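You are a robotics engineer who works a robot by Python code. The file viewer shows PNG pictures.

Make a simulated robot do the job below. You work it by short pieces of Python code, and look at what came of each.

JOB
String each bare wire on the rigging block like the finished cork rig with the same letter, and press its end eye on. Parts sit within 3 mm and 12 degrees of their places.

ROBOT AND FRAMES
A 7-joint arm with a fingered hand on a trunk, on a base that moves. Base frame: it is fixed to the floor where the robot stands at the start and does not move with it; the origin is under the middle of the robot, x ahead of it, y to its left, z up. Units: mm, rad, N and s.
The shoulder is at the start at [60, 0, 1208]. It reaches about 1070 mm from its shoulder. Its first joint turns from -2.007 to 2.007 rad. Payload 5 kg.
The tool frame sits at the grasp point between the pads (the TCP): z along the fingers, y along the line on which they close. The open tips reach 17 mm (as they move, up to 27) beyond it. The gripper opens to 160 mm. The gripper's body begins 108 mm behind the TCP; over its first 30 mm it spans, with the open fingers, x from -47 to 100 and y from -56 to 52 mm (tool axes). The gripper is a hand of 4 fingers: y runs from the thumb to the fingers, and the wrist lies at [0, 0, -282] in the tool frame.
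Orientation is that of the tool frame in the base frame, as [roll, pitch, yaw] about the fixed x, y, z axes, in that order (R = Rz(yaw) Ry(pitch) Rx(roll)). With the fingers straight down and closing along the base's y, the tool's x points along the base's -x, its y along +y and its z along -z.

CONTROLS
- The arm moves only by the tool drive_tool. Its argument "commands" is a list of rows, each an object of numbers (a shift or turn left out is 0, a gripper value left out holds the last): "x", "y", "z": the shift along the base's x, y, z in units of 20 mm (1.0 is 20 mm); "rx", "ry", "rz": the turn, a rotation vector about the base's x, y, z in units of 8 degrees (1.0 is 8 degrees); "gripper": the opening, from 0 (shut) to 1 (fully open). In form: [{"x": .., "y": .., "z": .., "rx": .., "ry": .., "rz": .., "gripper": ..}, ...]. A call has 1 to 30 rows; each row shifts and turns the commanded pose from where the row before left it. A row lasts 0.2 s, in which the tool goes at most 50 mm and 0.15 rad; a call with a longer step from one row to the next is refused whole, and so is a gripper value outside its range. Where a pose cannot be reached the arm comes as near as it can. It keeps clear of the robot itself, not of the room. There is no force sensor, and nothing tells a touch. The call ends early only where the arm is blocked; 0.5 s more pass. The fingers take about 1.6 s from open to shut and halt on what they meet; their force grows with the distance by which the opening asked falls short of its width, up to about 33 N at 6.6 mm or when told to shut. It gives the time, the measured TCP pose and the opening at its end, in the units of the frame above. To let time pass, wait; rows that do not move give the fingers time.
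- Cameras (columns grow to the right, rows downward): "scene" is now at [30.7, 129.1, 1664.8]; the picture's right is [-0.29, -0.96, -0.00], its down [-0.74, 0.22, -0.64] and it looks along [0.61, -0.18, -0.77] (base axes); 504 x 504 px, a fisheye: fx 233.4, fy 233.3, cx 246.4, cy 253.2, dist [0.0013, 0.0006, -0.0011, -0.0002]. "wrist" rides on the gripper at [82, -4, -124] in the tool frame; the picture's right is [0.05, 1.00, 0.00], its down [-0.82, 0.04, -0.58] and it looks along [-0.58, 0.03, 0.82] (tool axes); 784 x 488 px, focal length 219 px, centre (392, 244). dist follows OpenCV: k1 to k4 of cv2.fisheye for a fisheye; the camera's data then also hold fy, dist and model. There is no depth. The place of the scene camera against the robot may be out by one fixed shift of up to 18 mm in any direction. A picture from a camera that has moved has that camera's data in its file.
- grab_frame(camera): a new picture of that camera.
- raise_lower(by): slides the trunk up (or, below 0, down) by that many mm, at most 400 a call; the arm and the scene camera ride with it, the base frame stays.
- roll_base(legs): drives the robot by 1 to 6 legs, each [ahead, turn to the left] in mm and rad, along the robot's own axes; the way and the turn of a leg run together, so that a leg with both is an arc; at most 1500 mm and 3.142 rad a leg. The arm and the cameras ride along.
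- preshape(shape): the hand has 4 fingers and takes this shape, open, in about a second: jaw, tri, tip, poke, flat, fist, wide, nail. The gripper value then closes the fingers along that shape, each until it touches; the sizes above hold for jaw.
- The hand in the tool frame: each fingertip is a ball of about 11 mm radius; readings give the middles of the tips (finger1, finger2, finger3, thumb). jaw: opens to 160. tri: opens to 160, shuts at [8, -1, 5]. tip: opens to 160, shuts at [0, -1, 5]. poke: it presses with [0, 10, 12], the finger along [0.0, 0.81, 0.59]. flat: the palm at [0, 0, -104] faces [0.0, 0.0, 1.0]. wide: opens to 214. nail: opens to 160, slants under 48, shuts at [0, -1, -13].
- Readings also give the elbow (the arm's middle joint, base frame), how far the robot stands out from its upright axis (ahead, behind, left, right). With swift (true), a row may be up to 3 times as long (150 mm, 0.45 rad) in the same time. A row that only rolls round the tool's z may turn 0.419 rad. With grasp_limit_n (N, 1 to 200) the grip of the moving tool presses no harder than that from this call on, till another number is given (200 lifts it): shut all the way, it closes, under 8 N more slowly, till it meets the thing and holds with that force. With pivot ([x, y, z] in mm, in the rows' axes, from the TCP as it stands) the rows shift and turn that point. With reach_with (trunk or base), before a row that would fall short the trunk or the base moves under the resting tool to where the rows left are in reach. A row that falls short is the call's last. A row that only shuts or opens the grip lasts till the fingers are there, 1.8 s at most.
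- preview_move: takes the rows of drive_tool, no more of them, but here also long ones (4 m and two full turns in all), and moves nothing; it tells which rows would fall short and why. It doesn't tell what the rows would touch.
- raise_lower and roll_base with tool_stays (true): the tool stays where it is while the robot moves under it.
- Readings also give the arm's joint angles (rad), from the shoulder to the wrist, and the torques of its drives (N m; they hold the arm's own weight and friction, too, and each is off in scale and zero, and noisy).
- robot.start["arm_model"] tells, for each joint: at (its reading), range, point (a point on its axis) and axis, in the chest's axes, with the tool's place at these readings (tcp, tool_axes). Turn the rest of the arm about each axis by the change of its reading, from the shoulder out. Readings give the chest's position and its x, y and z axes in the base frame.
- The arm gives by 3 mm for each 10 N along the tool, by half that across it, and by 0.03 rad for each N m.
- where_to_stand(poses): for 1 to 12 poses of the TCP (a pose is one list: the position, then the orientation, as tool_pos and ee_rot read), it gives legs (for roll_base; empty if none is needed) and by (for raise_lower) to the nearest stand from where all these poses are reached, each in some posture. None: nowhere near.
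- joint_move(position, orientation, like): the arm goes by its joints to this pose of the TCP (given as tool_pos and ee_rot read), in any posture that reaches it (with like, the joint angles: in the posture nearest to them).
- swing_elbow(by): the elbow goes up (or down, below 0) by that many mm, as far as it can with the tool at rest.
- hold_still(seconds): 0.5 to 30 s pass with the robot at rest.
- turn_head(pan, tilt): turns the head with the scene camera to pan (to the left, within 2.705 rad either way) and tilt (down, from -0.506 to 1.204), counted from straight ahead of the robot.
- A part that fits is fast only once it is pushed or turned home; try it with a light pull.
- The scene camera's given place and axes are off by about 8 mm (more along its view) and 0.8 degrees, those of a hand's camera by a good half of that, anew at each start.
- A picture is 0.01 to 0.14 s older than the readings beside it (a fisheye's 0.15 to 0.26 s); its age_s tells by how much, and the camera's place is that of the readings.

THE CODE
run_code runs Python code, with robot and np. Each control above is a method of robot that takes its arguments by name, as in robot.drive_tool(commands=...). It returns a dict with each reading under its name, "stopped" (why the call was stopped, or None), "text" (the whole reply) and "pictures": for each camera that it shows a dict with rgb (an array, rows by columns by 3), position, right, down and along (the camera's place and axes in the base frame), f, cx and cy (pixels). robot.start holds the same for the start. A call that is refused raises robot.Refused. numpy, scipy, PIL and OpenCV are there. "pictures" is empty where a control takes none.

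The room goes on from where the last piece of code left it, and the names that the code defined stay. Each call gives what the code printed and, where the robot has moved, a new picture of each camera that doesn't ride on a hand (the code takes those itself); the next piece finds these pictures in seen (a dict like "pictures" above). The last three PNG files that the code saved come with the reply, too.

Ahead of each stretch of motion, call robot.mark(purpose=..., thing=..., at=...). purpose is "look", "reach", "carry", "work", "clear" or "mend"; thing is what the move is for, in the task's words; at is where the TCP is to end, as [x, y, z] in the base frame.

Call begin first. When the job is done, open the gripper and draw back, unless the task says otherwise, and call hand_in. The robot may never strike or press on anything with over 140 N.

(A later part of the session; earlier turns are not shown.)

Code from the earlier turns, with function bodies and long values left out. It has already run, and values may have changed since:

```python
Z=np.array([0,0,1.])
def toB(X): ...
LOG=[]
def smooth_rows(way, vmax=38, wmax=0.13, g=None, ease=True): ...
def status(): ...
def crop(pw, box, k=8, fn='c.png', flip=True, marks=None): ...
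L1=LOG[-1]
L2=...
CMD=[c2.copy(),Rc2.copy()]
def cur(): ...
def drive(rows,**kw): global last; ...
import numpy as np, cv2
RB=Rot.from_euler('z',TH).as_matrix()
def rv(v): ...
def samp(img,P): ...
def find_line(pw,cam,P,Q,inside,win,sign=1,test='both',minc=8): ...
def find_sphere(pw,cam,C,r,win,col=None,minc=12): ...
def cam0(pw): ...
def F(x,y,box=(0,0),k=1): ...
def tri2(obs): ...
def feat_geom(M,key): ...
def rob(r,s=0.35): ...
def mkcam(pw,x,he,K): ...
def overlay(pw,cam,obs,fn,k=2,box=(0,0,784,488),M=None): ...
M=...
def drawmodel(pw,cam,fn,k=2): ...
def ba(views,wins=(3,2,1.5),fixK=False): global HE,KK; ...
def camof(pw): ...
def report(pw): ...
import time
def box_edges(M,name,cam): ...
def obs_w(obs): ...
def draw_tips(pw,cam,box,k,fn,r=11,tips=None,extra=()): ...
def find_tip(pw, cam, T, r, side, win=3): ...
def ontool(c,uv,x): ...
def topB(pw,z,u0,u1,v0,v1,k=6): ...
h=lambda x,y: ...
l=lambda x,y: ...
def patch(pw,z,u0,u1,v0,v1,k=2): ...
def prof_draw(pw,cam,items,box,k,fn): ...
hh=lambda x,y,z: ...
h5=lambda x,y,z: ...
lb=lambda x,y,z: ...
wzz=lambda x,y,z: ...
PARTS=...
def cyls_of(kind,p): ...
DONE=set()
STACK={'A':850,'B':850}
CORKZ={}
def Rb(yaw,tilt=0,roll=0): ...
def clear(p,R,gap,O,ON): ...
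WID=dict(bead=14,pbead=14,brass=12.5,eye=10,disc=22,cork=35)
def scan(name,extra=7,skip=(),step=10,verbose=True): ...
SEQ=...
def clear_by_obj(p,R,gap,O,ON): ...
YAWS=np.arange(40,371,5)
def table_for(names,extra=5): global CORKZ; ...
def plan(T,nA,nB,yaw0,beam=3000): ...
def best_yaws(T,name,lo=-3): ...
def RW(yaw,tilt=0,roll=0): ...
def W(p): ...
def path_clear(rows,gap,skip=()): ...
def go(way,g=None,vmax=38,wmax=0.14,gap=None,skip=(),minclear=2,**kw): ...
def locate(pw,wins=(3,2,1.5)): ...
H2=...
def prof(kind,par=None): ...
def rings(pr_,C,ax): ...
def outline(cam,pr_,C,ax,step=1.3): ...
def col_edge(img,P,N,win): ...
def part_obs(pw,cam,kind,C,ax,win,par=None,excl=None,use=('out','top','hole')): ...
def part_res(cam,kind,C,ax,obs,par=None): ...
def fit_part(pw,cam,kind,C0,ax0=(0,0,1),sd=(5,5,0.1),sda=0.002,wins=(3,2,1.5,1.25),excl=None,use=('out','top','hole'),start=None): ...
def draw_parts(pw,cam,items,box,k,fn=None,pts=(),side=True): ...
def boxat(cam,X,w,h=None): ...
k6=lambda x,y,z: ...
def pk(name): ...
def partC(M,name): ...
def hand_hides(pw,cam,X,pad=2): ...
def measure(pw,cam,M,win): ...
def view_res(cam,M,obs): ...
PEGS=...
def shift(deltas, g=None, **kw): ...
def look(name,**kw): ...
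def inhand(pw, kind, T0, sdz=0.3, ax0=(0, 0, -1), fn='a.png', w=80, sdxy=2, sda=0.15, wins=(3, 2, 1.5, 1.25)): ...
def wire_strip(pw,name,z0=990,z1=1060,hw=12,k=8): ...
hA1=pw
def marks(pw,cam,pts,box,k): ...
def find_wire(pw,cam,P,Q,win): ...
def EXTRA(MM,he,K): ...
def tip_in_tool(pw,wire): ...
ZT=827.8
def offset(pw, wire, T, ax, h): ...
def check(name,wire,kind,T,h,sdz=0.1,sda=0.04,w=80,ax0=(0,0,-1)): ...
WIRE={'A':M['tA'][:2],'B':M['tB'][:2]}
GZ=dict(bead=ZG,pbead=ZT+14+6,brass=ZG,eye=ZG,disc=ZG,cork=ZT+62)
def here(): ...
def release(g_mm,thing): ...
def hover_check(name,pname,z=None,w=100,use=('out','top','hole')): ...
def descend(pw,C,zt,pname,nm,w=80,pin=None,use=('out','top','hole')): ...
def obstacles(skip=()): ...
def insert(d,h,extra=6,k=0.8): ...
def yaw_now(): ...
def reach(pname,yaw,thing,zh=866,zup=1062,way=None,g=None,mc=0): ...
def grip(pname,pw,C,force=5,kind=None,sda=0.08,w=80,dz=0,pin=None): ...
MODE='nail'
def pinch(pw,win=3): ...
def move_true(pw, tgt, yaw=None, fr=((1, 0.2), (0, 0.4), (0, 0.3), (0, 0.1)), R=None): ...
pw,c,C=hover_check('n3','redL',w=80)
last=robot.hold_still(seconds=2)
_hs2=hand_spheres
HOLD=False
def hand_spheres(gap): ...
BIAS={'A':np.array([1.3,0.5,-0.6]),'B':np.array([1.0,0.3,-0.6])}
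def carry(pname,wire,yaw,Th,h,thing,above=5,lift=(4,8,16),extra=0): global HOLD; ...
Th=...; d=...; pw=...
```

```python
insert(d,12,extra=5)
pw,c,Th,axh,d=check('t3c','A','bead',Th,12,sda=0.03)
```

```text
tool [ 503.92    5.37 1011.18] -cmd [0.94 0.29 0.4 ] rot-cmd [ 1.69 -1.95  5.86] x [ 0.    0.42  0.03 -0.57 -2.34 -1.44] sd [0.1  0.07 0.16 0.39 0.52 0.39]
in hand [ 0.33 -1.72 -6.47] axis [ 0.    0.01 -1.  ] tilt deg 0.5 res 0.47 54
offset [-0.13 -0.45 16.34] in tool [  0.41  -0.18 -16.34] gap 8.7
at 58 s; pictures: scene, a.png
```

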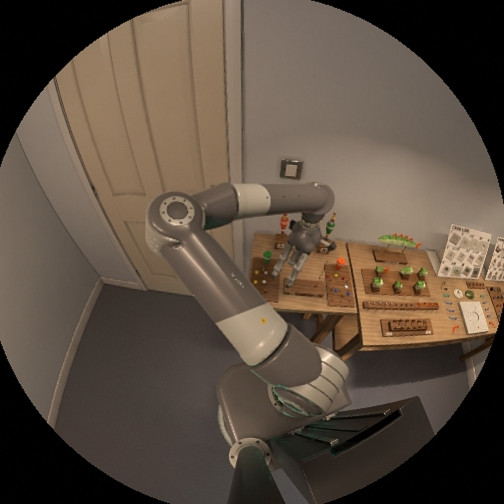

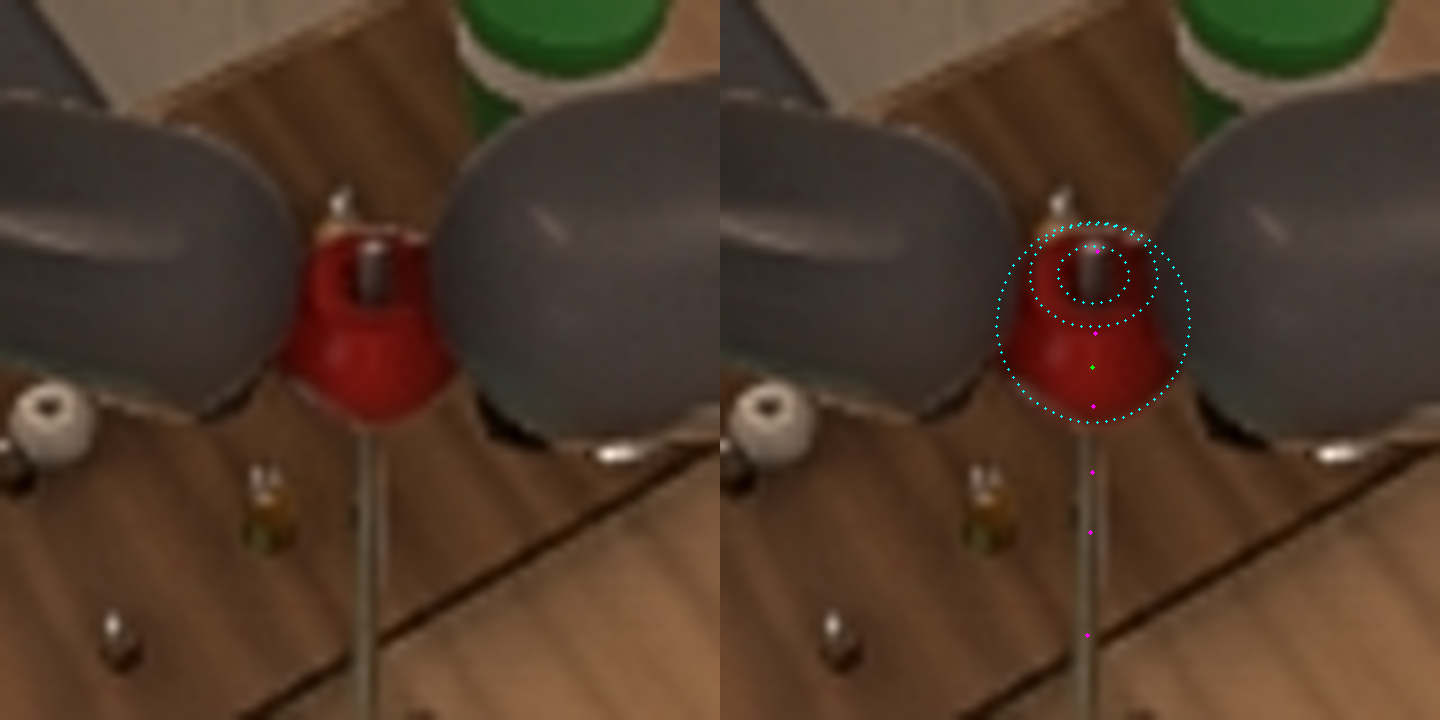

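```python
DONE.add('redL')
PARTS['brassL']=('brass',np.array([470.1,115.3,ZT+8]))
GZN=dict(bead=827.2,disc=829,brass=ZT+3,eye=ZT+1,pbead=ZT+4)
def variants(name):
    kind=PARTS[name][0]; out=[]
    if kind not in('bead','disc'): out.append(('tip',0,GZ[kind]))
    if kind!='cork': out+=[('nail',0,GZN[kind]),('nail',-3,GZN[kind]+0.3)]
    return out
def table2(names,extra=5,yaws=YAWS):
    global CORKZ,MODE
    keep_c,keep_m=CORKZ,MODE; CORKZ=dict(CORKZ,A=965,B=965); T={}
    for name in names:
        kind,p=PARTS[name]; O,ON=obstacles((name,))
        if kind=='pbead':
            keep=np.linalg.norm(O[:,:2]-p[:2],axis=1)>3; O=O[keep];ON=[n for n,k in zip(ON,keep) if k]
        near=np.linalg.norm(O[:,:2]-p[:2],axis=1)-O[:,4]<165; O=O[near];ON=[n for n,k in zip(ON,near) if k]
        for mode,roll,z in variants(name):
            MODE=mode; rows=[]
            for yaw in yaws:
                g0=WID[kind]-(3 if kind in('bead','disc') else 0)
                ds=[clear_by_obj(np.r_[p[:2],z],Rb(yaw,0,roll),g,O,ON) for g in (g0,WID[kind]+extra-(2 if kind in('bead','disc') else 0))]
                rows.append({k:min(d[k] for d in ds) for k in ds[0]})
            T[(name,mode,roll)]={k:np.array([r[k] for r in rows]) for k in rows[0]}
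    CORKZ,MODE=keep_c,keep_m
    return T
def plan2(T,nA,nB,yaw0,mode0,beam=400):
    left0=frozenset(k[0] for k in T); D=np.abs(YAWS[:,None]-YAWS[None])/90*0.5
    states={(nA,nB,left0,mode0):(np.where(np.abs(YAWS-yaw0)<3,0,99.),[[] for _ in YAWS])}
    for step in range(20-nA-nB):
        new={}
        for (a,b,left,m0),(cost,paths) in states.items():
            tot=cost[:,None]+D; arg=tot.argmin(0); best=tot.min(0)
            for w,n in (('A',a),('B',b)):
                if n>=10: continue
                for (name,mode,roll),tb in T.items():
                    if name not in left or not name.startswith(SEQ[w][n]): continue
                    cl=np.full(len(YAWS),99.)
                    for k,vv in tb.items():
                        if k in PARTS and k not in left: continue
                        if k=='corkA' and a<5 or k=='corkB' and b<5: continue
                        cl=np.minimum(cl,vv)
                    c=best+np.exp(-(np.clip(cl,-8,6)-1.5)/1.3)+0.4*(mode!=m0)+0.05*(roll!=0)+0.3*(mode=='nail' and PARTS[name][0]=='eye')
                    key=(a+(w=='A'),b+(w=='B'),left-{name},mode)
                    if key not in new: new[key]=(np.full(len(YAWS),1e9),[None]*len(YAWS))
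                    C_,P_=new[key]
                    for j in np.where(c<C_)[0]: C_[j]=c[j];P_[j]=paths[arg[j]]+[(w,name,mode,roll,int(YAWS[j]),round(float(cl[j]),1))]
        states=dict(sorted(new.items(),key=lambda kv:kv[1][0].min())[:beam])
    C_,P_=list(states.values())[0]; return C_.min(),P_[C_.argmin()]
t0=time.time();T=table2([n for n in PARTS if n not in DONE]);print(time.time()-t0)
for k in T:
    if k[0]=='blue1': T[k]['axis']=np.where((np.abs(YAWS-90)<13)|(np.abs(YAWS-270)<13),99,-9)
c_,pl=plan2(T,3,0,55,'nail',1500);print(c_,time.time()-t0)
for x in pl: print(x)
```

```text
10.380789756774902
24.402364118465858 11.55041241645813
('B', 'brassL', 'tip', 0, 140, 3.8)
('B', 'blue1', 'nail', 0, 90, 4.6)
('A', 'wh1', 'tip', 0, 225, 6.8)
('A', 'orange', 'tip', 0, 235, 6.5)
('B', 'brassR2', 'tip', 0, 315, 3.2)
('B', 'yelL2', 'tip', 0, 310, 14.5)
('B', 'green', 'tip', 0, 310, 31.4)
('A', 'discL', 'nail', 0, 310, 11.7)
('A', 'yelR', 'nail', 0, 250, 3.2)
('A', 'redR2', 'nail', 0, 255, 1.9)
('A', 'blue2', 'nail', -3, 315, 0.9)
('A', 'eye2', 'tip', 0, 320, 2.4)
('B', 'wh2', 'nail', -3, 225, 2.1)
('B', 'discR', 'nail', 0, 305, -1.7)
('B', 'redR1', 'nail', 0, 180, 2.2)
('B', 'yelL1', 'tip', 0, 160, 6.0)
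('B', 'eye1', 'tip', 0, 175, 6.3)
at 58 s; pictures: none, as the robot has not moved
```

```python
def limits(name,lo=-3,ignore=None):
    for k,tb in T.items():
        if k[0]!=name: continue
        ks=[q for q in tb if (q not in PARTS or (ignore is not None and q not in ignore and q not in DONE))]
        A=np.array([tb[q] for q in ks]); cl=A.min(0)
        print(k,' '.join('%d:%.1f(%s)'%(y,c,ks[i]) for y,c,i in zip(YAWS,cl,A.argmin(0)) if c>lo))
for n in ('discR','blue2','redR2','redR1','yelR','wh2','blue1','discL'): limits(n,0 if n!='discR' else -4)
crop(H2,(0,230,784,488),2,'a.png');crop(LOG[1],(330,140,560,300),6,'b.png')
```

```text
('discR', 'nail', 0) 300:-3.9(peg) 305:-1.7(peg)
('discR', 'nail', -3) 305:-2.3(peg)
('blue2', 'nail', 0) 310:0.7(peg)
('blue2', 'nail', -3) 310:0.8(peg) 315:0.9(peg)
('redR2', 'nail', 0) 100:1.1(peg) 250:0.5(peg) 255:2.2(peg) 260:3.7(peg) 265:4.3(peg) 270:2.8(peg) 275:1.3(peg)
('redR2', 'nail', -3) 70:0.4(peg) 100:1.4(peg) 250:0.2(peg) 255:1.9(peg) 260:3.6(peg) 265:4.4(peg) 270:2.8(peg) 275:1.2(peg)
('redR1', 'nail', 0) 175:1.0(peg) 180:2.2(corkB) 185:1.6(corkB) 190:1.6(corkB) 195:1.7(block)
('redR1', 'nail', -3) 170:1.0(peg) 175:0.1(corkB)
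('yelR', 'nail', 0) 245:0.7(peg) 250:3.2(peg) 255:2.9(peg) 345:1.1(peg) 350:3.5(peg) 355:6.5(peg)
('yelR', 'nail', -3) 250:2.5(peg) 255:2.7(peg) 350:2.3(peg) 355:5.6(peg)
('wh2', 'nail', 0) 220:1.1(peg) 225:1.8(peg) 230:0.9(peg)
('wh2', 'nail', -3) 220:0.3(peg) 225:2.1(peg) 230:1.2(peg) 235:0.2(peg)
('blue1', 'nail', 0) 85:1.4(peg) 90:4.6(peg) 95:2.1(peg)
('blue1', 'nail', -3) 85:0.3(peg) 90:3.8(peg) 95:1.0(peg)
('discL', 'nail', 0) 170:3.2(rig) 175:3.1(rig) 180:2.6(rig) 185:0.1(rig) 195:0.7(rig) 200:3.7(rig) 205:8.3(rig) 210:10.7(peg) 215:8.3(peg) 220:4.4(rig) 305:3.4(rig) 310:11.7(rig) 315:15.3(block) 320:17.9(block) 325:21.0(block) 330:24.6(block) 335:28.1(block) 340:27.7(corkA) 345:21.1(corkA) 350:13.8(corkA) 355:6.7(corkA) 360:0.1(corkA)
('discL', 'nail', -3) 70:0.8(peg) 170:2.8(rig) 175:4.3(rig) 180:1.9(rig) 185:1.1(rig) 190:2.1(rig) 195:4.8(rig) 200:8.9(rig) 205:12.5(peg) 210:9.5(peg) 215:6.5(peg) 220:4.0(peg) 305:3.6(rig) 310:10.6(block) 315:12.7(block) 320:15.6(block) 325:19.0(block) 330:23.0(block) 335:25.5(corkA) 340:20.8(corkA) 345:14.2(corkA) 350:6.9(corkA)
at 58 s; pictures: a.png, b.png
```

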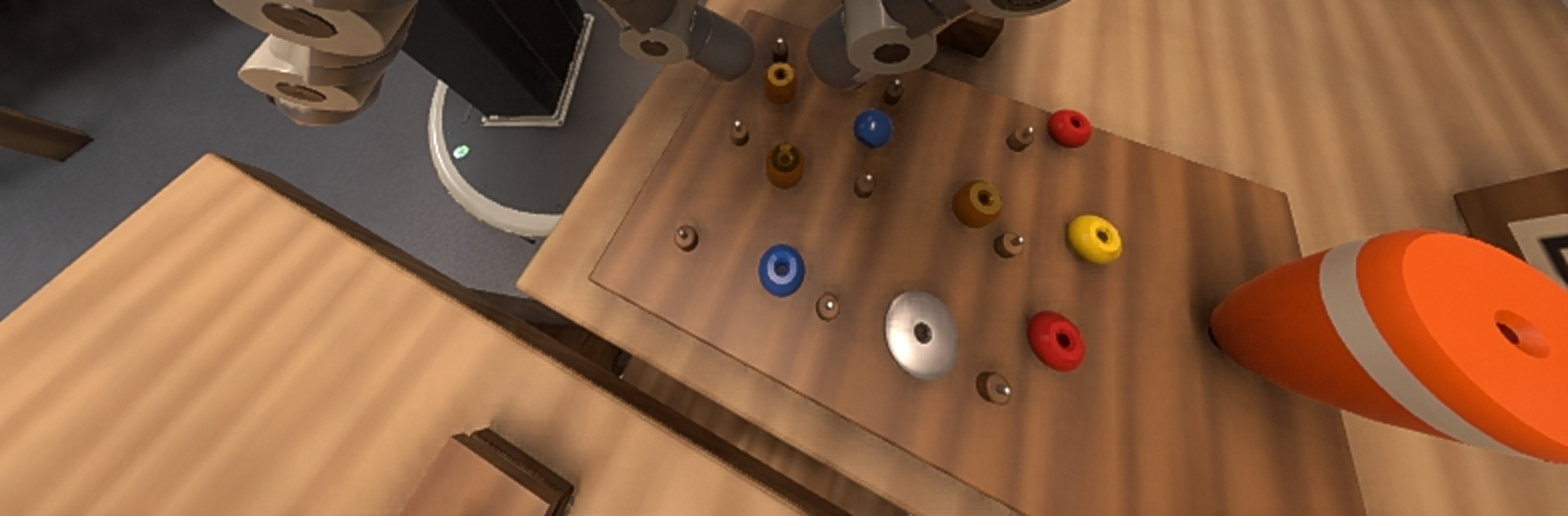

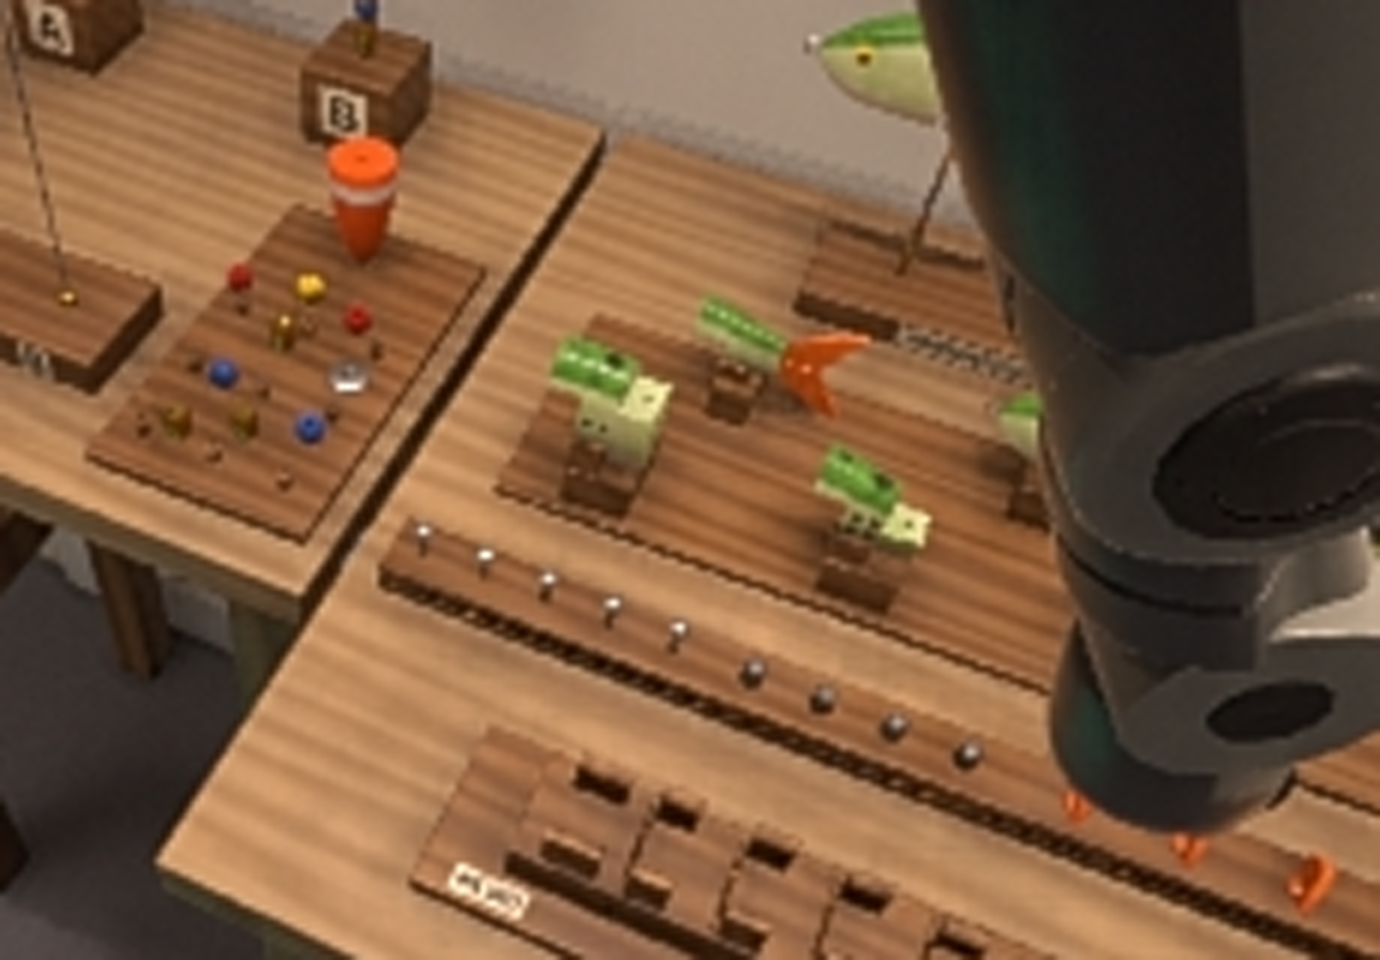

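```python
c0_,cL=camof(LOG[1]),camof(L1)
a=lambda x,y:(c0_,F(x,y,(330,140),6)); l2=lambda x,y:(cL,F(x,y,(0,0),2))
print('pin1',tri2([a(423,534),l2(1420,717)]),'pin2',tri2([a(486,556),l2(1520,742)]))
print('lure1 front',tri2([a(565,360),l2(1412,517)]),'lure2 front',tri2([a(708,315),l2(1372,468)]))
print('tray corners',tri2([a(497,488),l2(1298,632)]),tri2([a(594,317),l2(1197,480)]))
print('strip corner',tri2([a(380,566),l2(1336,772)]))
c2=camof(H2); print('rig stand A',c2.onz(F(1340,402,(0,0),2),820.6),c2.onz(F(1468,430,(0,0),2),820.6))
c_=camof(L2); print('stand A',[c_.onz(F(x,y,(0,0),2),820.6)[:2] for x,y in ((794,793),(884,816))],'stand B',[c_.onz(F(x,y,(0,0),2),820.6)[:2] for x,y in ((1163,893),(1291,928),(1116,795))])
print('block',[camof(hA1).onz(F(x,y,(0,0),2),843)[:2] for x,y in ((768,604),(843,648),(626,828),(714,900))])
```

```text
pin1 (array([ 437.46, -330.81,  853.49]), [1.1, 1.1]) pin2 (array([ 437.98, -361.04,  853.34]), [0.7, 0.7])
lure1 front (array([ 529.65, -357.87,  889.05]), [1.0, 1.0]) lure2 front (array([ 613.5 , -404.  ,  868.67]), [0.3, 0.3])
tray corners (array([ 502.18, -341.89,  822.36]), [0.2, 0.2]) (array([ 638.76, -341.76,  823.61]), [0.1, 0.1])
strip corner (array([ 424.81, -314.01,  828.73]), [3.3, 3.3])
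rig stand A [719.47  31.36 820.6 ] [778.37  32.62 820.6 ]
stand A [array([717.72,  85.37]), array([718.48,  26.85])] stand B [array([ 717.33, -125.8 ]), array([ 717.06, -184.05]), array([ 774.08, -125.48])]
block [array([473.01,  36.69]), array([540.36,  36.32]), array([ 472.47, -129.2 ]), array([ 538.36, -128.34])]
at 58 s; pictures: none, as the robot has not moved
```

```python
def obstacles(skip=()):
    O=[];N=[]
    def add(c,n): O.extend(c);N.extend([n]*len(c))
    for u,v in PEGS+[(620.6,118.1),(617.5,-212.5)]: add([(u,v,ZT,ZT+8,3.25),(u,v,ZT,ZT+14,1)],'peg')
    for k,(kind,p) in PARTS.items():
        if k not in skip and k not in DONE: add(cyls_of(kind,p),k)
    for k,w in WIRE.items():
        add([(w[0],w[1],840,1028,1.2),(w[0],w[1],840,STACK[k],7)],'wire'+k)
        if CORKZ.get(k): add([(w[0],w[1],CORKZ[k]-35,CORKZ[k],18),(w[0],w[1],CORKZ[k]-60,CORKZ[k],13),(w[0],w[1],840,1018 if len(CORKZ)>0 and PLAN_FULL else STACK[k],7)],'cork'+k)
        if 'eye'+k in CORKZ: add([(w[0],w[1],1000,1047,5)],'wire'+k)
    add([(505.5,v,820,843,35) for v in np.arange(-96,5,10)]+[(u,v,820,843,r) for r in (4,9,17) for u in (470.5+r,540.5-r) for v in (-131+r,39-r)],'block')
    for v in (56,-155): add([(747,v,820,869,31),(745,v,820,1085,19)]+[(747+a,v+b,820,869,10) for a in(-20,20) for b in(-20,20)],'rig')
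    add([(530,v,820,897,19) for v in (-374,-395,-415)]+[(614,v,820,880,16) for v in (-415,-440,-465)],'lure')
    add([(437.5,v,820,833,17) for v in range(-328,-440,-12)]+[(437.5,v,820,856,5) for v in range(-331,-440,-30)],'strip')
    return np.array(O,float),N
PLAN_FULL=True
def variants(name):
    kind=PARTS[name][0]; out=[]
    if kind not in('bead','disc'): out.append(('tip',0,GZ[kind]))
    if kind!='cork': out+=[('nail',0,GZN[kind]),('nail',-3,GZN[kind]+0.3)]
    if kind=='disc': out+=[('nail',-7,829.0)]
    if kind in('brass','eye','pbead'): out+=[('tip',-4,GZ[kind]+0.5)]
    return out
YAWS=np.arange(35,376,5)
t0=time.time();T=table2([n for n in PARTS if n not in DONE]);print(time.time()-t0)
for k in T:
    if k[0]=='blue1': T[k]['axis']=np.where((np.abs(YAWS-90)<13)|(np.abs(YAWS-270)<13),99,-9)
c_,pl=plan2(T,3,0,55,'nail',3000);print(c_,time.time()-t0)
for x in pl: print(x)
for n in ('discR','blue2','redR1'): limits(n,-1)
```

```text
13.006381273269653
Traceback (most recent call last):
  File "code61", line 29, in <module>
    c_,pl=plan2(T,3,0,55,'nail',3000);print(c_,time.time()-t0)
          ~~~~~^^^^^^^^^^^^^^^^^^^^^^
  File "code58", line 42, in plan2
    cl=np.minimum(cl,vv)
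ValueError: operands could not be broadcast together with shapes (69,) (67,)
at 58 s; pictures: none, as the robot has not moved
```

```python
T=table2([n for n in PARTS if n not in DONE],yaws=YAWS)
for k in T:
    if k[0]=='blue1': T[k]['axis']=np.where((np.abs(YAWS-90)<13)|(np.abs(YAWS-270)<13),99,-9)
c_,pl=plan2(T,3,0,55,'nail',3000);print(c_)
for x in pl: print(x)
for n in ('discR','blue2','redR1'): limits(n,-1)
```

```text
12.83518371996755
('A', 'wh1', 'tip', 0, 50, 5.7)
('A', 'orange', 'tip', 0, 60, 16.8)
('B', 'brassL', 'tip', -4, 140, 4.7)
('A', 'discL', 'nail', -7, 70, 3.5)
('B', 'blue1', 'nail', 0, 90, 4.6)
('A', 'yelL2', 'nail', 0, 140, 10.4)
('A', 'redR1', 'nail', -3, 170, 1.0)
('A', 'blue2', 'nail', -3, 315, 0.9)
('B', 'brassR2', 'tip', -4, 315, 3.9)
('B', 'yelL1', 'tip', 0, 315, 12.3)
('B', 'green', 'tip', 0, 315, 33.1)
('A', 'eye2', 'tip', 0, 320, 2.6)
('B', 'wh2', 'nail', -3, 225, 2.1)
('B', 'discR', 'nail', -7, 315, 0.9)
('B', 'redR2', 'nail', 0, 265, 4.3)
('B', 'yelR', 'nail', 0, 185, 7.8)
('B', 'eye1', 'nail', 0, 185, 8.8)
('discR', 'nail', 0) 310:0.2(peg)
('discR', 'nail', -3) 130:-0.7(peg) 310:-0.3(peg) 315:0.1(peg)
('discR', 'nail', -7) 35:0.1(block) 40:-0.3(peg) 315:0.9(peg) 320:0.1(peg) 325:-0.9(peg) 335:-0.3(peg) 340:0.8(block) 345:0.0(block) 350:0.0(block) 355:0.0(block) 360:0.0(block) 365:0.1(block) 370:0.1(block) 375:0.0(block)
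('blue2', 'nail', 0) 125:-0.6(peg) 305:-0.6(peg) 310:0.7(peg) 315:-0.2(peg)
('blue2', 'nail', -3) 125:-0.6(peg) 305:-0.3(peg) 310:0.8(peg) 315:0.9(peg)
('redR1', 'nail', 0) 170:-0.9(peg) 175:1.0(peg) 180:2.2(corkB) 185:1.6(corkB) 190:1.6(corkB) 195:2.1(corkB) 200:-0.1(block) 255:0.2(peg)
('redR1', 'nail', -3) 165:-0.2(peg) 170:1.0(peg) 175:0.1(corkB)
at 58 s; pictures: none, as the robot has not moved
```

```python
PLAN_FULL=False
def reshape(shape,thing):
    global last,MODE
    robot.mark(purpose='clear',thing=thing,at=list(map(float,cur()[0]+[0,0,40])))
    last=robot.preshape(shape=shape); MODE=shape; print(last['finger_gap'],last['stopped'],toB(last['tool_pos']),here())
reshape('tip','red bead on wire A'); STACK['A']+=12
pw,c=look('rA3'); crop(pw,(300,200,500,400),4,'b.png')
_pc=path_clear
def path_clear(rows,gap,skip=()):
    # the pinch narrows at about 100 mm/s on the way
    g0=last['finger_gap']; gs=[r['gripper']*160 for r in rows if 'gripper' in r]
    if not gs or abs(gs[0]-g0)<25: return _pc(rows,gap,skip)
    O,ON=obstacles(skip); p,R=cur(); worst=(99,)
    for i,r in enumerate(rows):
        for a in (0.5,1):
            pp=p+a*20*np.array([r.get(k,0) for k in 'xyz']); RR=rv(a*np.radians(8)*np.array([r.get(k,0) for k in ('rx','ry','rz')]))@R
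            c=clear(RB.T@pp,RB.T@RR,max(gs[0],g0-18*(i+a)),O,ON)
            if c[0]<worst[0]: worst=c+(np.round(RB.T@pp),)
        p,R=pp,RR
    return worst
if reach('wh1',50,'white bead for wire A',zh=872,g=21/160,zup=1056): pw,c,C=hover_check('h4','wh1')
```

```text
158.2 None [ 503.48    5.96 1011.2 ] [ 502.98    5.08 1010.78]
tool [ 504.05    5.45 1011.08] -cmd [1.07 0.37 0.3 ] rot-cmd [ 1.44 -2.06  6.03] x [ 0.1   0.42  0.03 -0.27 -2.17 -1.61] sd [0.08 0.07 0.15 0.35 0.49 0.38]
9 (np.float64(5.7099244474221535), 'camera', 'wireA', array([556., 119., 891.])) every row is in reach
tcpB [555.63 118.51 872.  ] rot [-3.141, 0.002, -2.677] gap 32.3 q [-0.716, 1.433, -1.339, 1.916, 1.061, 1.557, 2.611] t 61.6
tool [557.19 118.58 872.78] -cmd [1.56 0.08 0.78] rot-cmd [-0.58 -0.73 -2.3 ] x [ 0.97 -0.14  0.74 -0.06  1.61  0.  ] sd [0.1  0.1  0.08 1.08 0.91 0.71]
part [556.19 118.47 841.82] moved [-0.14 -0.04  0.02] res 0.44 71 in tool [ 0.75  0.68 30.96] pinch (array([ 0.1 , -0.33]), np.float64(29.026117222685812))
at 62 s; pictures: scene, b.png, a.png
```

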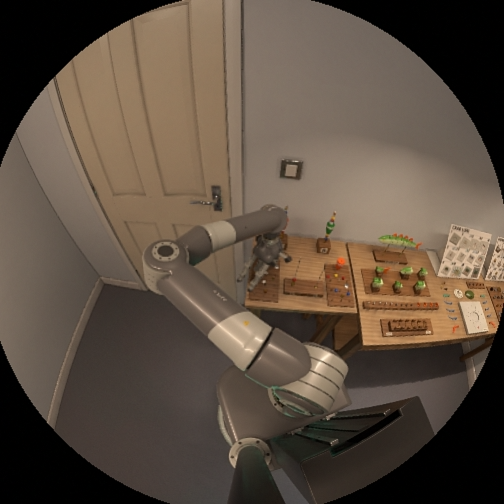

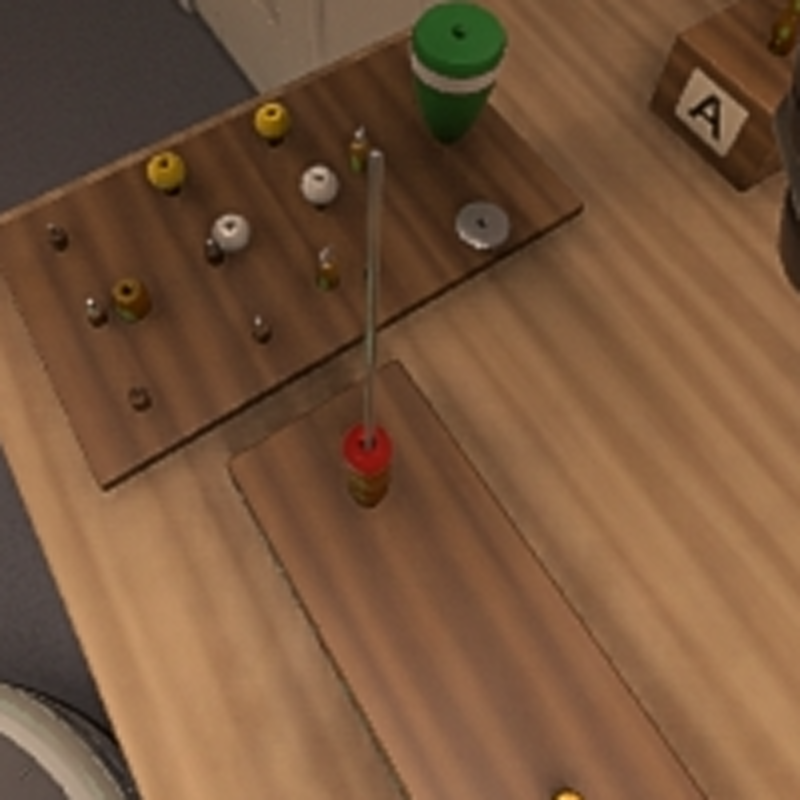

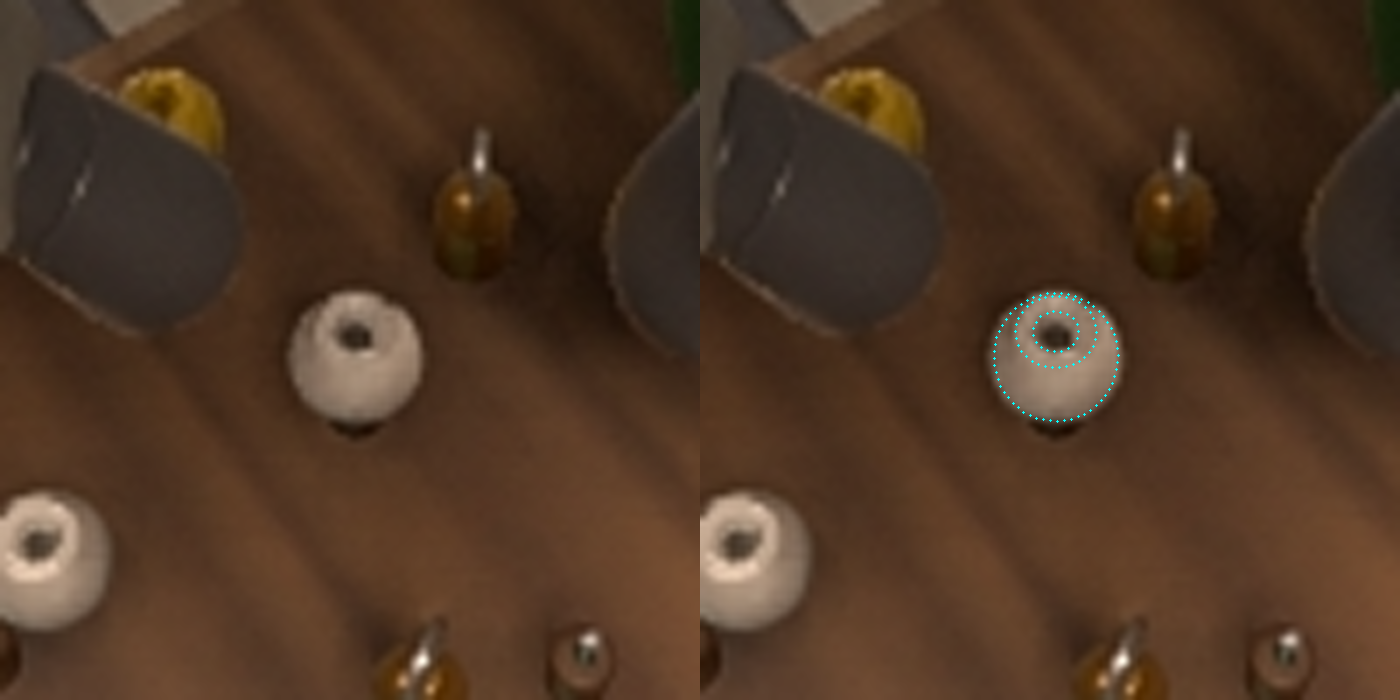

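```python
print(last['fingertips'])
pw,c,C=hover_check('h4b','wh1',w=120)
```

```text
[[29.3, 125.5, -14.9], [-0.1, 21.7, 7.5], [-29.7, 124.1, -14.4], [-0.5, -35.6, 4.7]]
tool [556.96 118.35 872.55] -cmd [ 1.33 -0.16  0.55] rot-cmd [-0.39 -1.13 -3.08] x [ 0.76 -0.3   0.59  0.01  1.51  0.55] sd [0.1  0.1  0.08 1.09 0.91 0.71]
part [556.2  118.75 841.82] moved [-0.13  0.24  0.02] res 0.51 67 in tool [ 0.22  0.83 30.73] pinch (array([ 0.18, -0.58]), np.float64(33.15545994879793))
at 62 s; pictures: a.png
```

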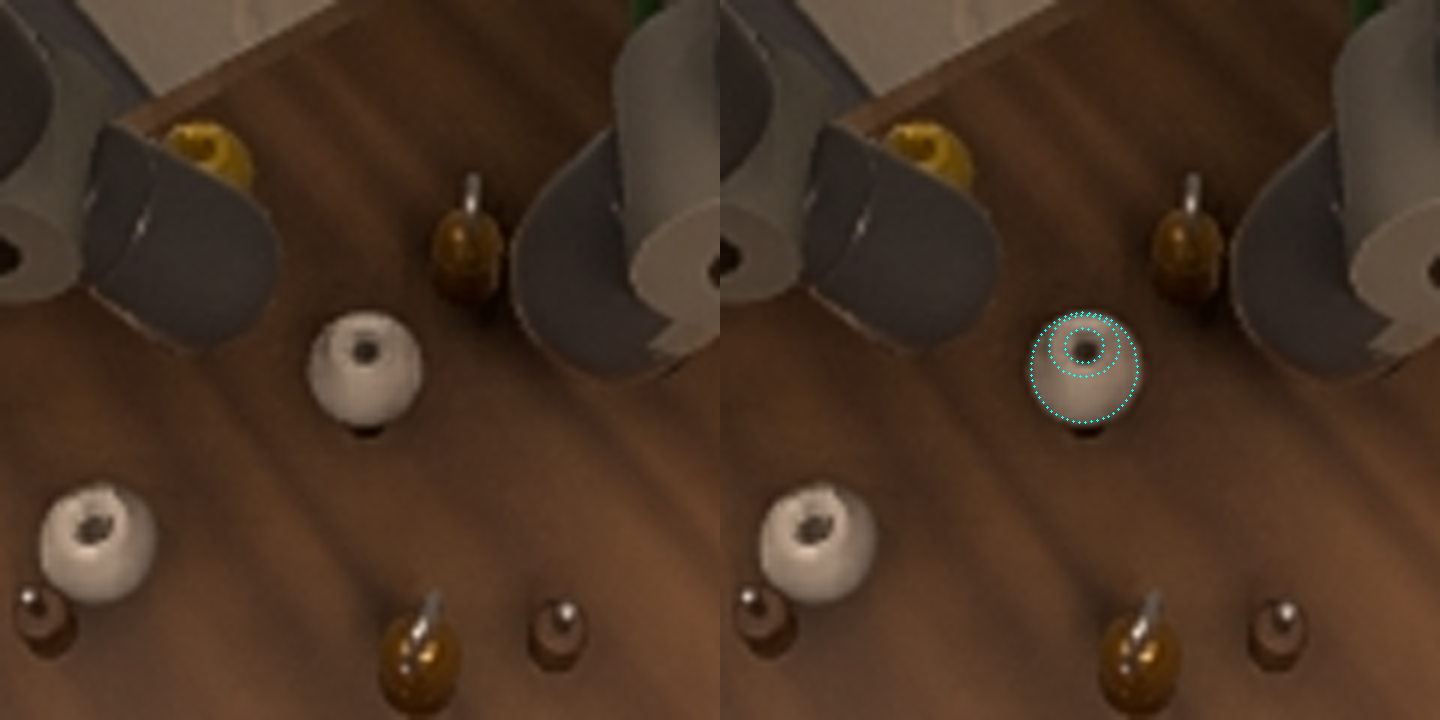

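```python
PIN=np.array([0.1,-0.6,0])
d=np.r_[(C-c.tR@PIN)[:2],847.6]-c.tp; d[2]-=0.3
rows=[dict(zip('xyz',map(float,W(x)/20))) for x in [(d[0],d[1],-1),(0,0,-2),(0,0,(d[2]+3)*0.45),(0,0,(d[2]+3)*0.4),(0,0,(d[2]+3)*0.15)]]
drive(rows,grasp_limit_n=200); print(last['finger_gap'],last['fingertips'])
pw,c,C=hover_check('g4','wh1',w=80)
```

```text
22.2 [[29.3, 125.5, -14.9], [-0.4, 21.2, 5.1], [-29.7, 124.1, -14.4], [-0.1, -22.6, 4.5]]
tool [555.62 118.75 847.28] -cmd [ 1.15 -0.62  0.53] rot-cmd [ 0.04 -1.93 -3.03] x [ 0.48 -0.33  0.25  0.33  2.53  0.81] sd [0.07 0.08 0.06 0.96 0.74 0.67]
part [556.37 118.61 841.83] moved [0.04 0.1  0.03] res 0.49 86 in tool [-0.36 -0.66  5.45] pinch (array([0.27, 0.17]), np.float64(22.374033696312978))
at 63 s; pictures: scene, a.png
```

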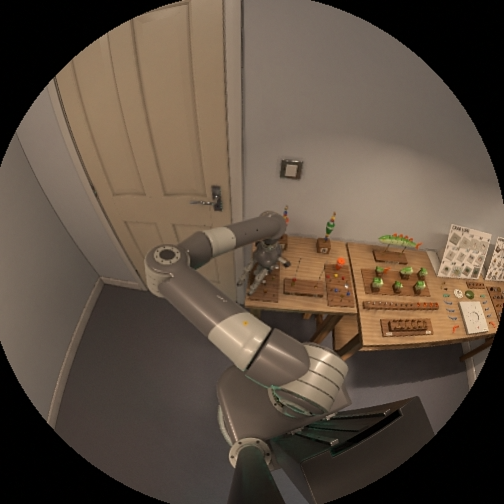

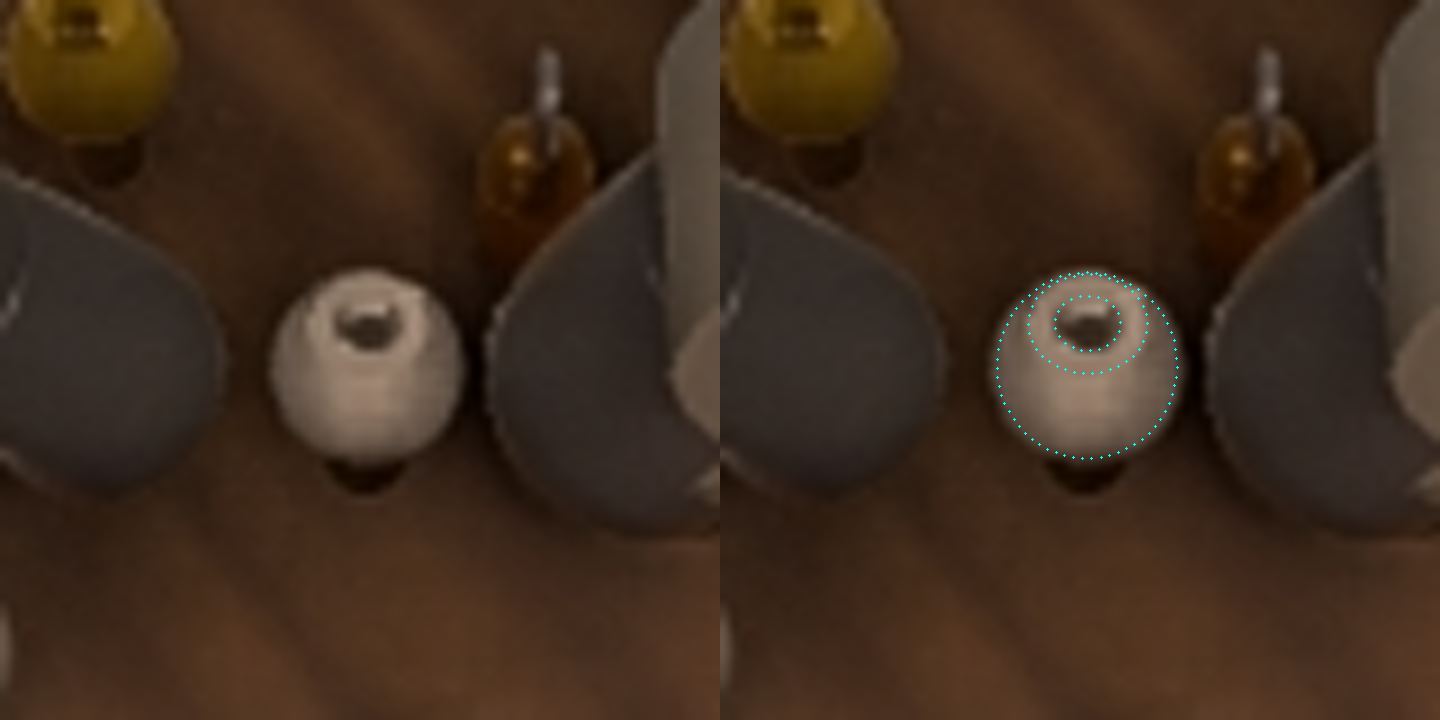

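```python
PIN=np.array([0.0,-0.6,0])
Th,axh=grip('wh1',pw,C,force=4)
if 10.5<last['finger_gap']<15.5 and carry('wh1','A',55,Th,12,'white bead for wire A',lift=(4,8,16)):
    pw,c,Th,axh,d=check('t4','A','bead',Th,12,sda=0.05); print(last['fingertips'])
```

```text
gap 11.1 [0.8, 16.4, 5.7] [0.2, -18.0, 3.3]
tool [555.77 118.64 847.65] -cmd [ 1.29 -0.73  0.89] rot-cmd [ 0.92 -2.24 -3.11] x [ 0.54 -0.36  0.35  0.22  2.11  0.87] sd [0.07 0.09 0.06 0.99 0.79 0.67]
expected [-0.35 -0.47  5.82]
in hand [-0.42 -0.2   5.79] axis [-0.02 -0.03 -1.  ] tilt deg 2.4 res 0.36 68
15 (np.float64(5.359163729596638), 'camera', 'wireA', array([554., 119., 892.])) every row is in reach
tcpB [ 503.34    2.92 1045.38] rot [3.14, -0.004, -2.59] gap 11.1 q [-0.653, 1.056, -1.573, 2.073, 0.635, 1.59, 2.325] t 68.1
tool [ 505.01    2.7  1044.98] -cmd [ 1.67 -0.22 -0.41] rot-cmd [-1.18  3.55 -0.16] x [ 0.94 -0.39 -0.54  0.21 -0.4  -1.17] sd [0.14 0.1  0.18 0.44 0.66 0.46]
in hand [-0.46 -0.09  5.77] axis [-0.02 -0.04 -1.  ] tilt deg 2.5 res 0.38 68
offset [-0.01  0.58 -5.22] in tool [-0.49  0.34  5.22] gap 11.1
[[29.8, 104.7, -1.8], [0.8, 16.4, 5.7], [-29.8, 104.5, -0.9], [0.2, -18.0, 3.3]]
at 68 s; pictures: scene, b.png, a.png
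```

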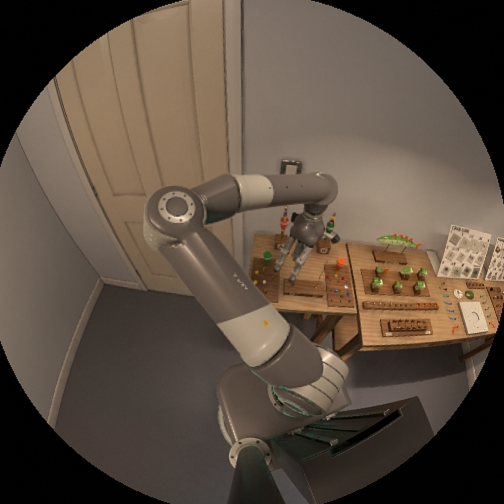

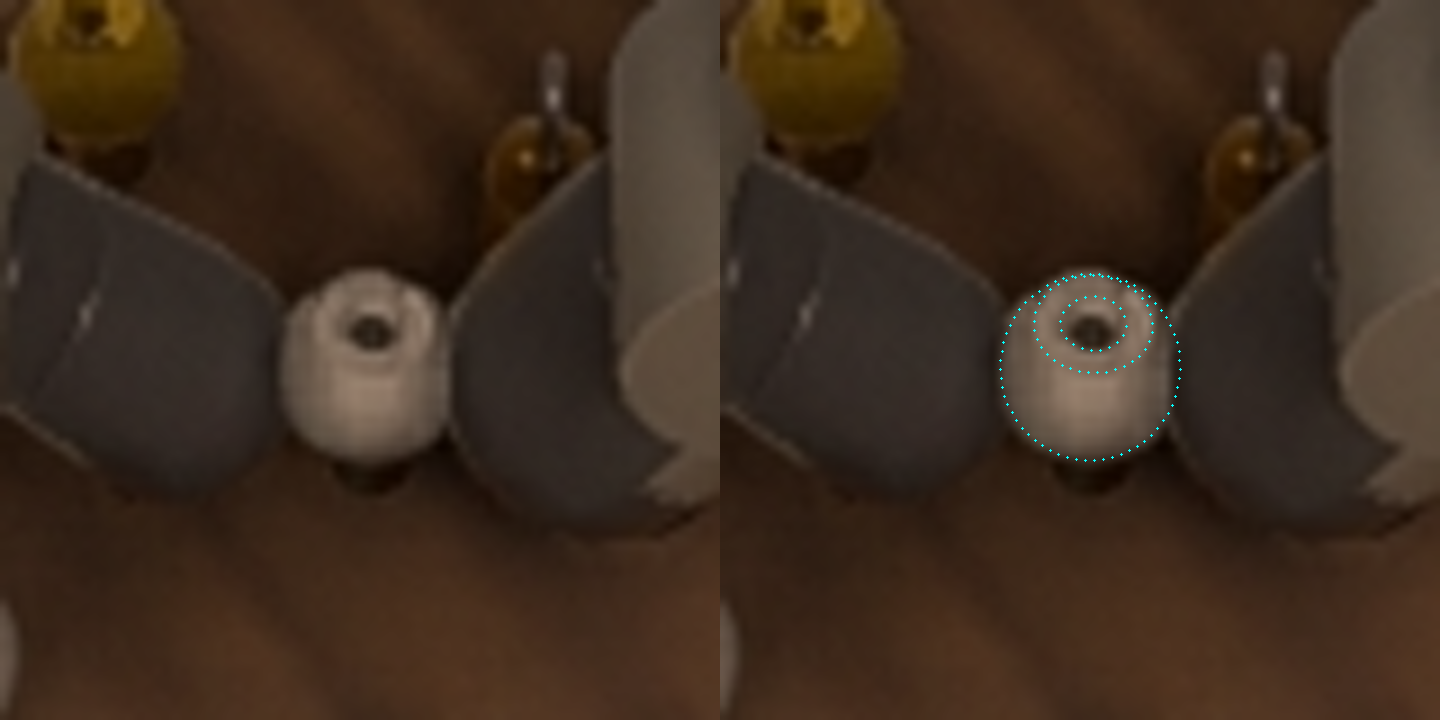

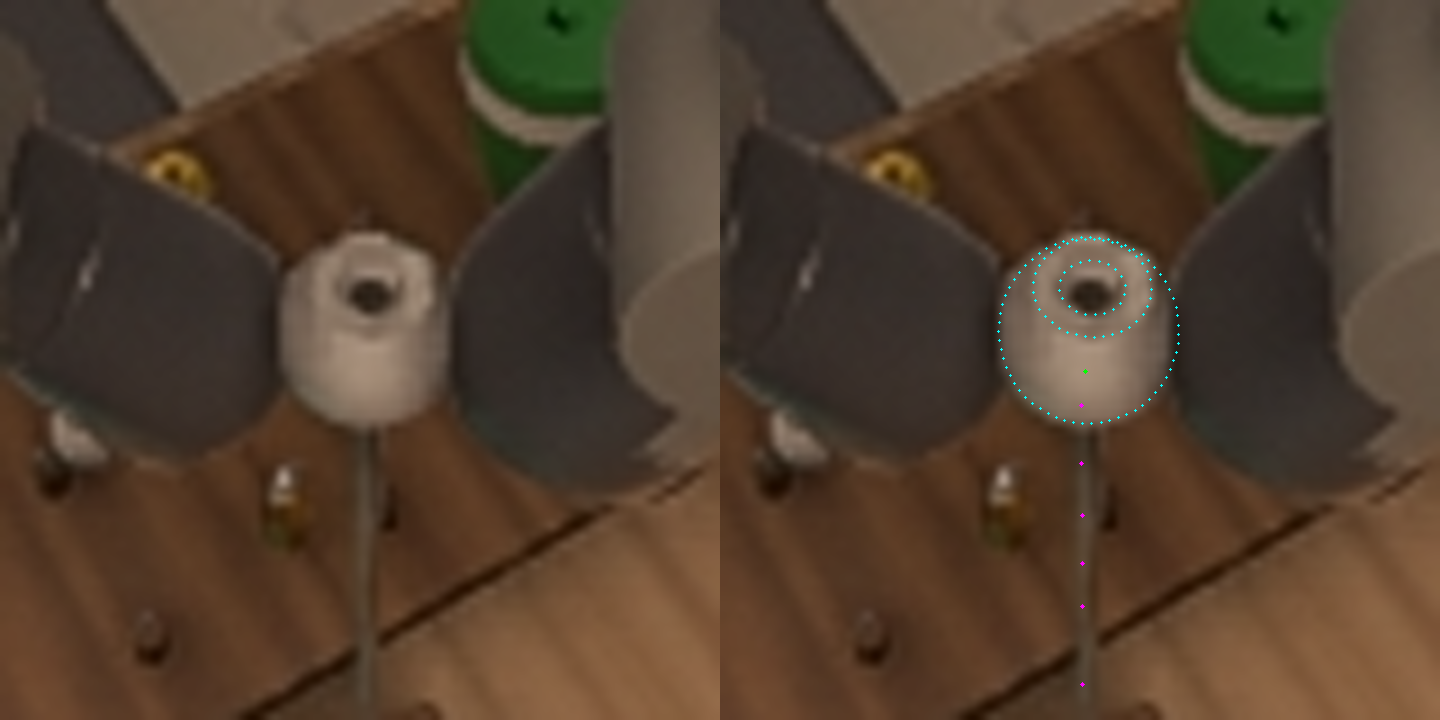

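```python
def wire_lateral(pw,wire,z0,z1):
    # sideways offset of the seen wire from the predicted one, mm, along the picture's horizontal
    c=camof(pw); w=M['t'+wire]; d=w-c.o; d[2]=0; d/=np.linalg.norm(d); r=np.cross(d,Z)
    xs=np.arange(-4.5,4.51,0.1); zs=np.arange(z0,z1,0.7)
    X=np.r_[w[:2],0]+xs[None,:,None]*r+zs[:,None,None]*Z; uv=c.pr(X); im=samp(pw['img'],uv)
    ok=~hand_hides(pw,c,c.ray(uv[:,20]),0)&~hand_hides(pw,c,c.ray(uv[:,-20]),0)
    if ok.sum()<5: ok[:]=True
    pr_=np.median(im[ok],0); ch=(pr_[:,2]-pr_[:,0])/(pr_.sum(1)+10)
    bg=np.linspace(pr_[:8].mean(0),pr_[-8:].mean(0),len(xs)); e=np.linalg.norm(pr_-bg,axis=1)
    ch=ch-np.linspace(ch[:8].mean(),ch[-8:].mean(),len(xs))
    w1=np.clip(ch-0.4*ch.max(),0,None); w2=np.clip(e-0.3*e.max(),0,0.4*e.max())
    return float(w1@xs/w1.sum()),float(w2@xs/w2.sum()),float(ch.max()),r
for q in LOG:
    if q['name'] in('hA2','t2','t2b','t3','t4','rA1','rA2','rA3'): print(q['name'],np.round(wire_lateral(q,'A',985,1016)[:3],2))
def thread(pw,wire,kind,Th,d,h,nm,extra=5,w=80):
    a,b,s_,r=wire_lateral(pw,wire,985,1016 if kind!='cork' else 1020)
    if s_>0.02 and abs(a-b)<0.6 and abs(a)<1.2: d=d+r*(a+b)/2
    print('lateral',round(a,2),round(b,2),'d',d)
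    if np.hypot(*d[:2])>1.3:
        print('trim first'); shift([(d[0]*0.8,d[1]*0.8,-1),(0,0,d[2]+2.5+1 if d[2]<-3.5 else 0)])
        pw,c,Th,ax,d=check(nm+'b',wire,kind,Th,h,w=w); a,b,s_,r=wire_lateral(pw,wire,985,1016)
        if s_>0.02 and abs(a-b)<0.6 and abs(a)<1.2: d=d+r*(a+b)/2
        if np.hypot(*d[:2])>1.3: print('still off',d); return False
    g0=last['finger_gap']; insert(d,h,extra)
    q,c,T2,ax,d2=check(nm+'c',wire,kind,Th,h,w=w); ez=(c.tp-RB.T@q['cmd'][0])[2]
    ok=ez<1.6 and np.linalg.norm(T2-Th)<2 and abs(last['finger_gap']-g0)<2 and not last['stopped']
    import shutil; shutil.copy('a.png','thr.png'); print('threaded' if ok else 'DOUBT'); return ok
```

```text
hA2 [-0.19 -0.49  0.07]
rA1 [-0.21  0.05  0.06]
t2 [ 0.13 -0.4   0.09]
t2b [ 0.28 -0.82  0.08]
rA2 [0.04 0.05 0.08]
t3 [-0.14  0.06  0.15]
rA3 [-0.1   0.12  0.12]
t4 [ 0.12 -0.    0.14]
at 68 s; pictures: none, as the robot has not moved
```

```python
def release(g_mm,thing):
    robot.mark(purpose='clear',thing=thing,at=list(map(float,cur()[0]+[0,0,40])))
    drive([{'gripper':g_mm/160}],grasp_limit_n=200)
    print('gap',last['finger_gap'])
if thread(pw,'A','bead',Th,d,12,'t4'):
    release(22,'white bead on wire A'); STACK['A']+=12
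    pw,c=look('rA4'); crop(pw,(300,200,500,400),4,'b.png')
    if reach('orange',65,'orange cork for wire A',zh=925,g=50/160,zup=1062):
        pw,c,C=hover_check('h5','orange',w=120); print(last['finger_gap'])
```

```text
lateral 0.12 -0.0 d [ 0.03  0.55 -5.22]
tool [ 504.57    3.28 1023.15] -cmd [ 1.2  -0.09 -0.02] rot-cmd [ 0.39  2.9  -0.44] x [ 0.62 -0.26  0.07 -0.9  -1.37 -1.83] sd [0.11 0.08 0.17 0.4  0.53 0.39]
in hand [-1.11 -0.11  5.75] axis [ 0.01 -0.04 -1.  ] tilt deg 2.5 res 0.33 70
offset [-0.09 -0.65 16.59] in tool [  0.64  -0.31 -16.59] gap 10.4
threaded
gap 19.9
tool [ 503.86    3.02 1022.81] -cmd [ 0.49 -0.34 -0.35] rot-cmd [ 0.78  3.34 -0.41] x [ 0.52 -0.19 -0.56 -0.64 -2.24 -1.79] sd [0.11 0.08 0.18 0.42 0.57 0.4 ]
12 (np.float64(5.507934763732774), 'splay', 'wireB', array([ 608., -196., 1029.])) every row is in reach
tcpB [ 616.87 -212.64  925.  ] rot [-3.136, 0.0, -2.416] gap 47.8 q [0.084, 1.234, -1.201, 1.567, 0.798, 1.449, 2.046] t 74.1
tool [ 617.16 -212.15  924.24] -cmd [ 0.28  0.49 -0.76] rot-cmd [ 1.78 -0.67 -2.03] x [ 0.11  0.65 -0.03  1.29  3.29  0.08] sd [0.1  0.11 0.17 0.99 0.8  0.44]
part [ 619.45 -209.39  865.82] moved [1.88 3.25 0.02] res 0.4 128 in tool [-3.43 -0.81 58.43] pinch (array([0.08, 0.16]), np.float64(50.13182936486214))
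47.8
at 74 s; pictures: scene, thr.png, b.png, a.png
```

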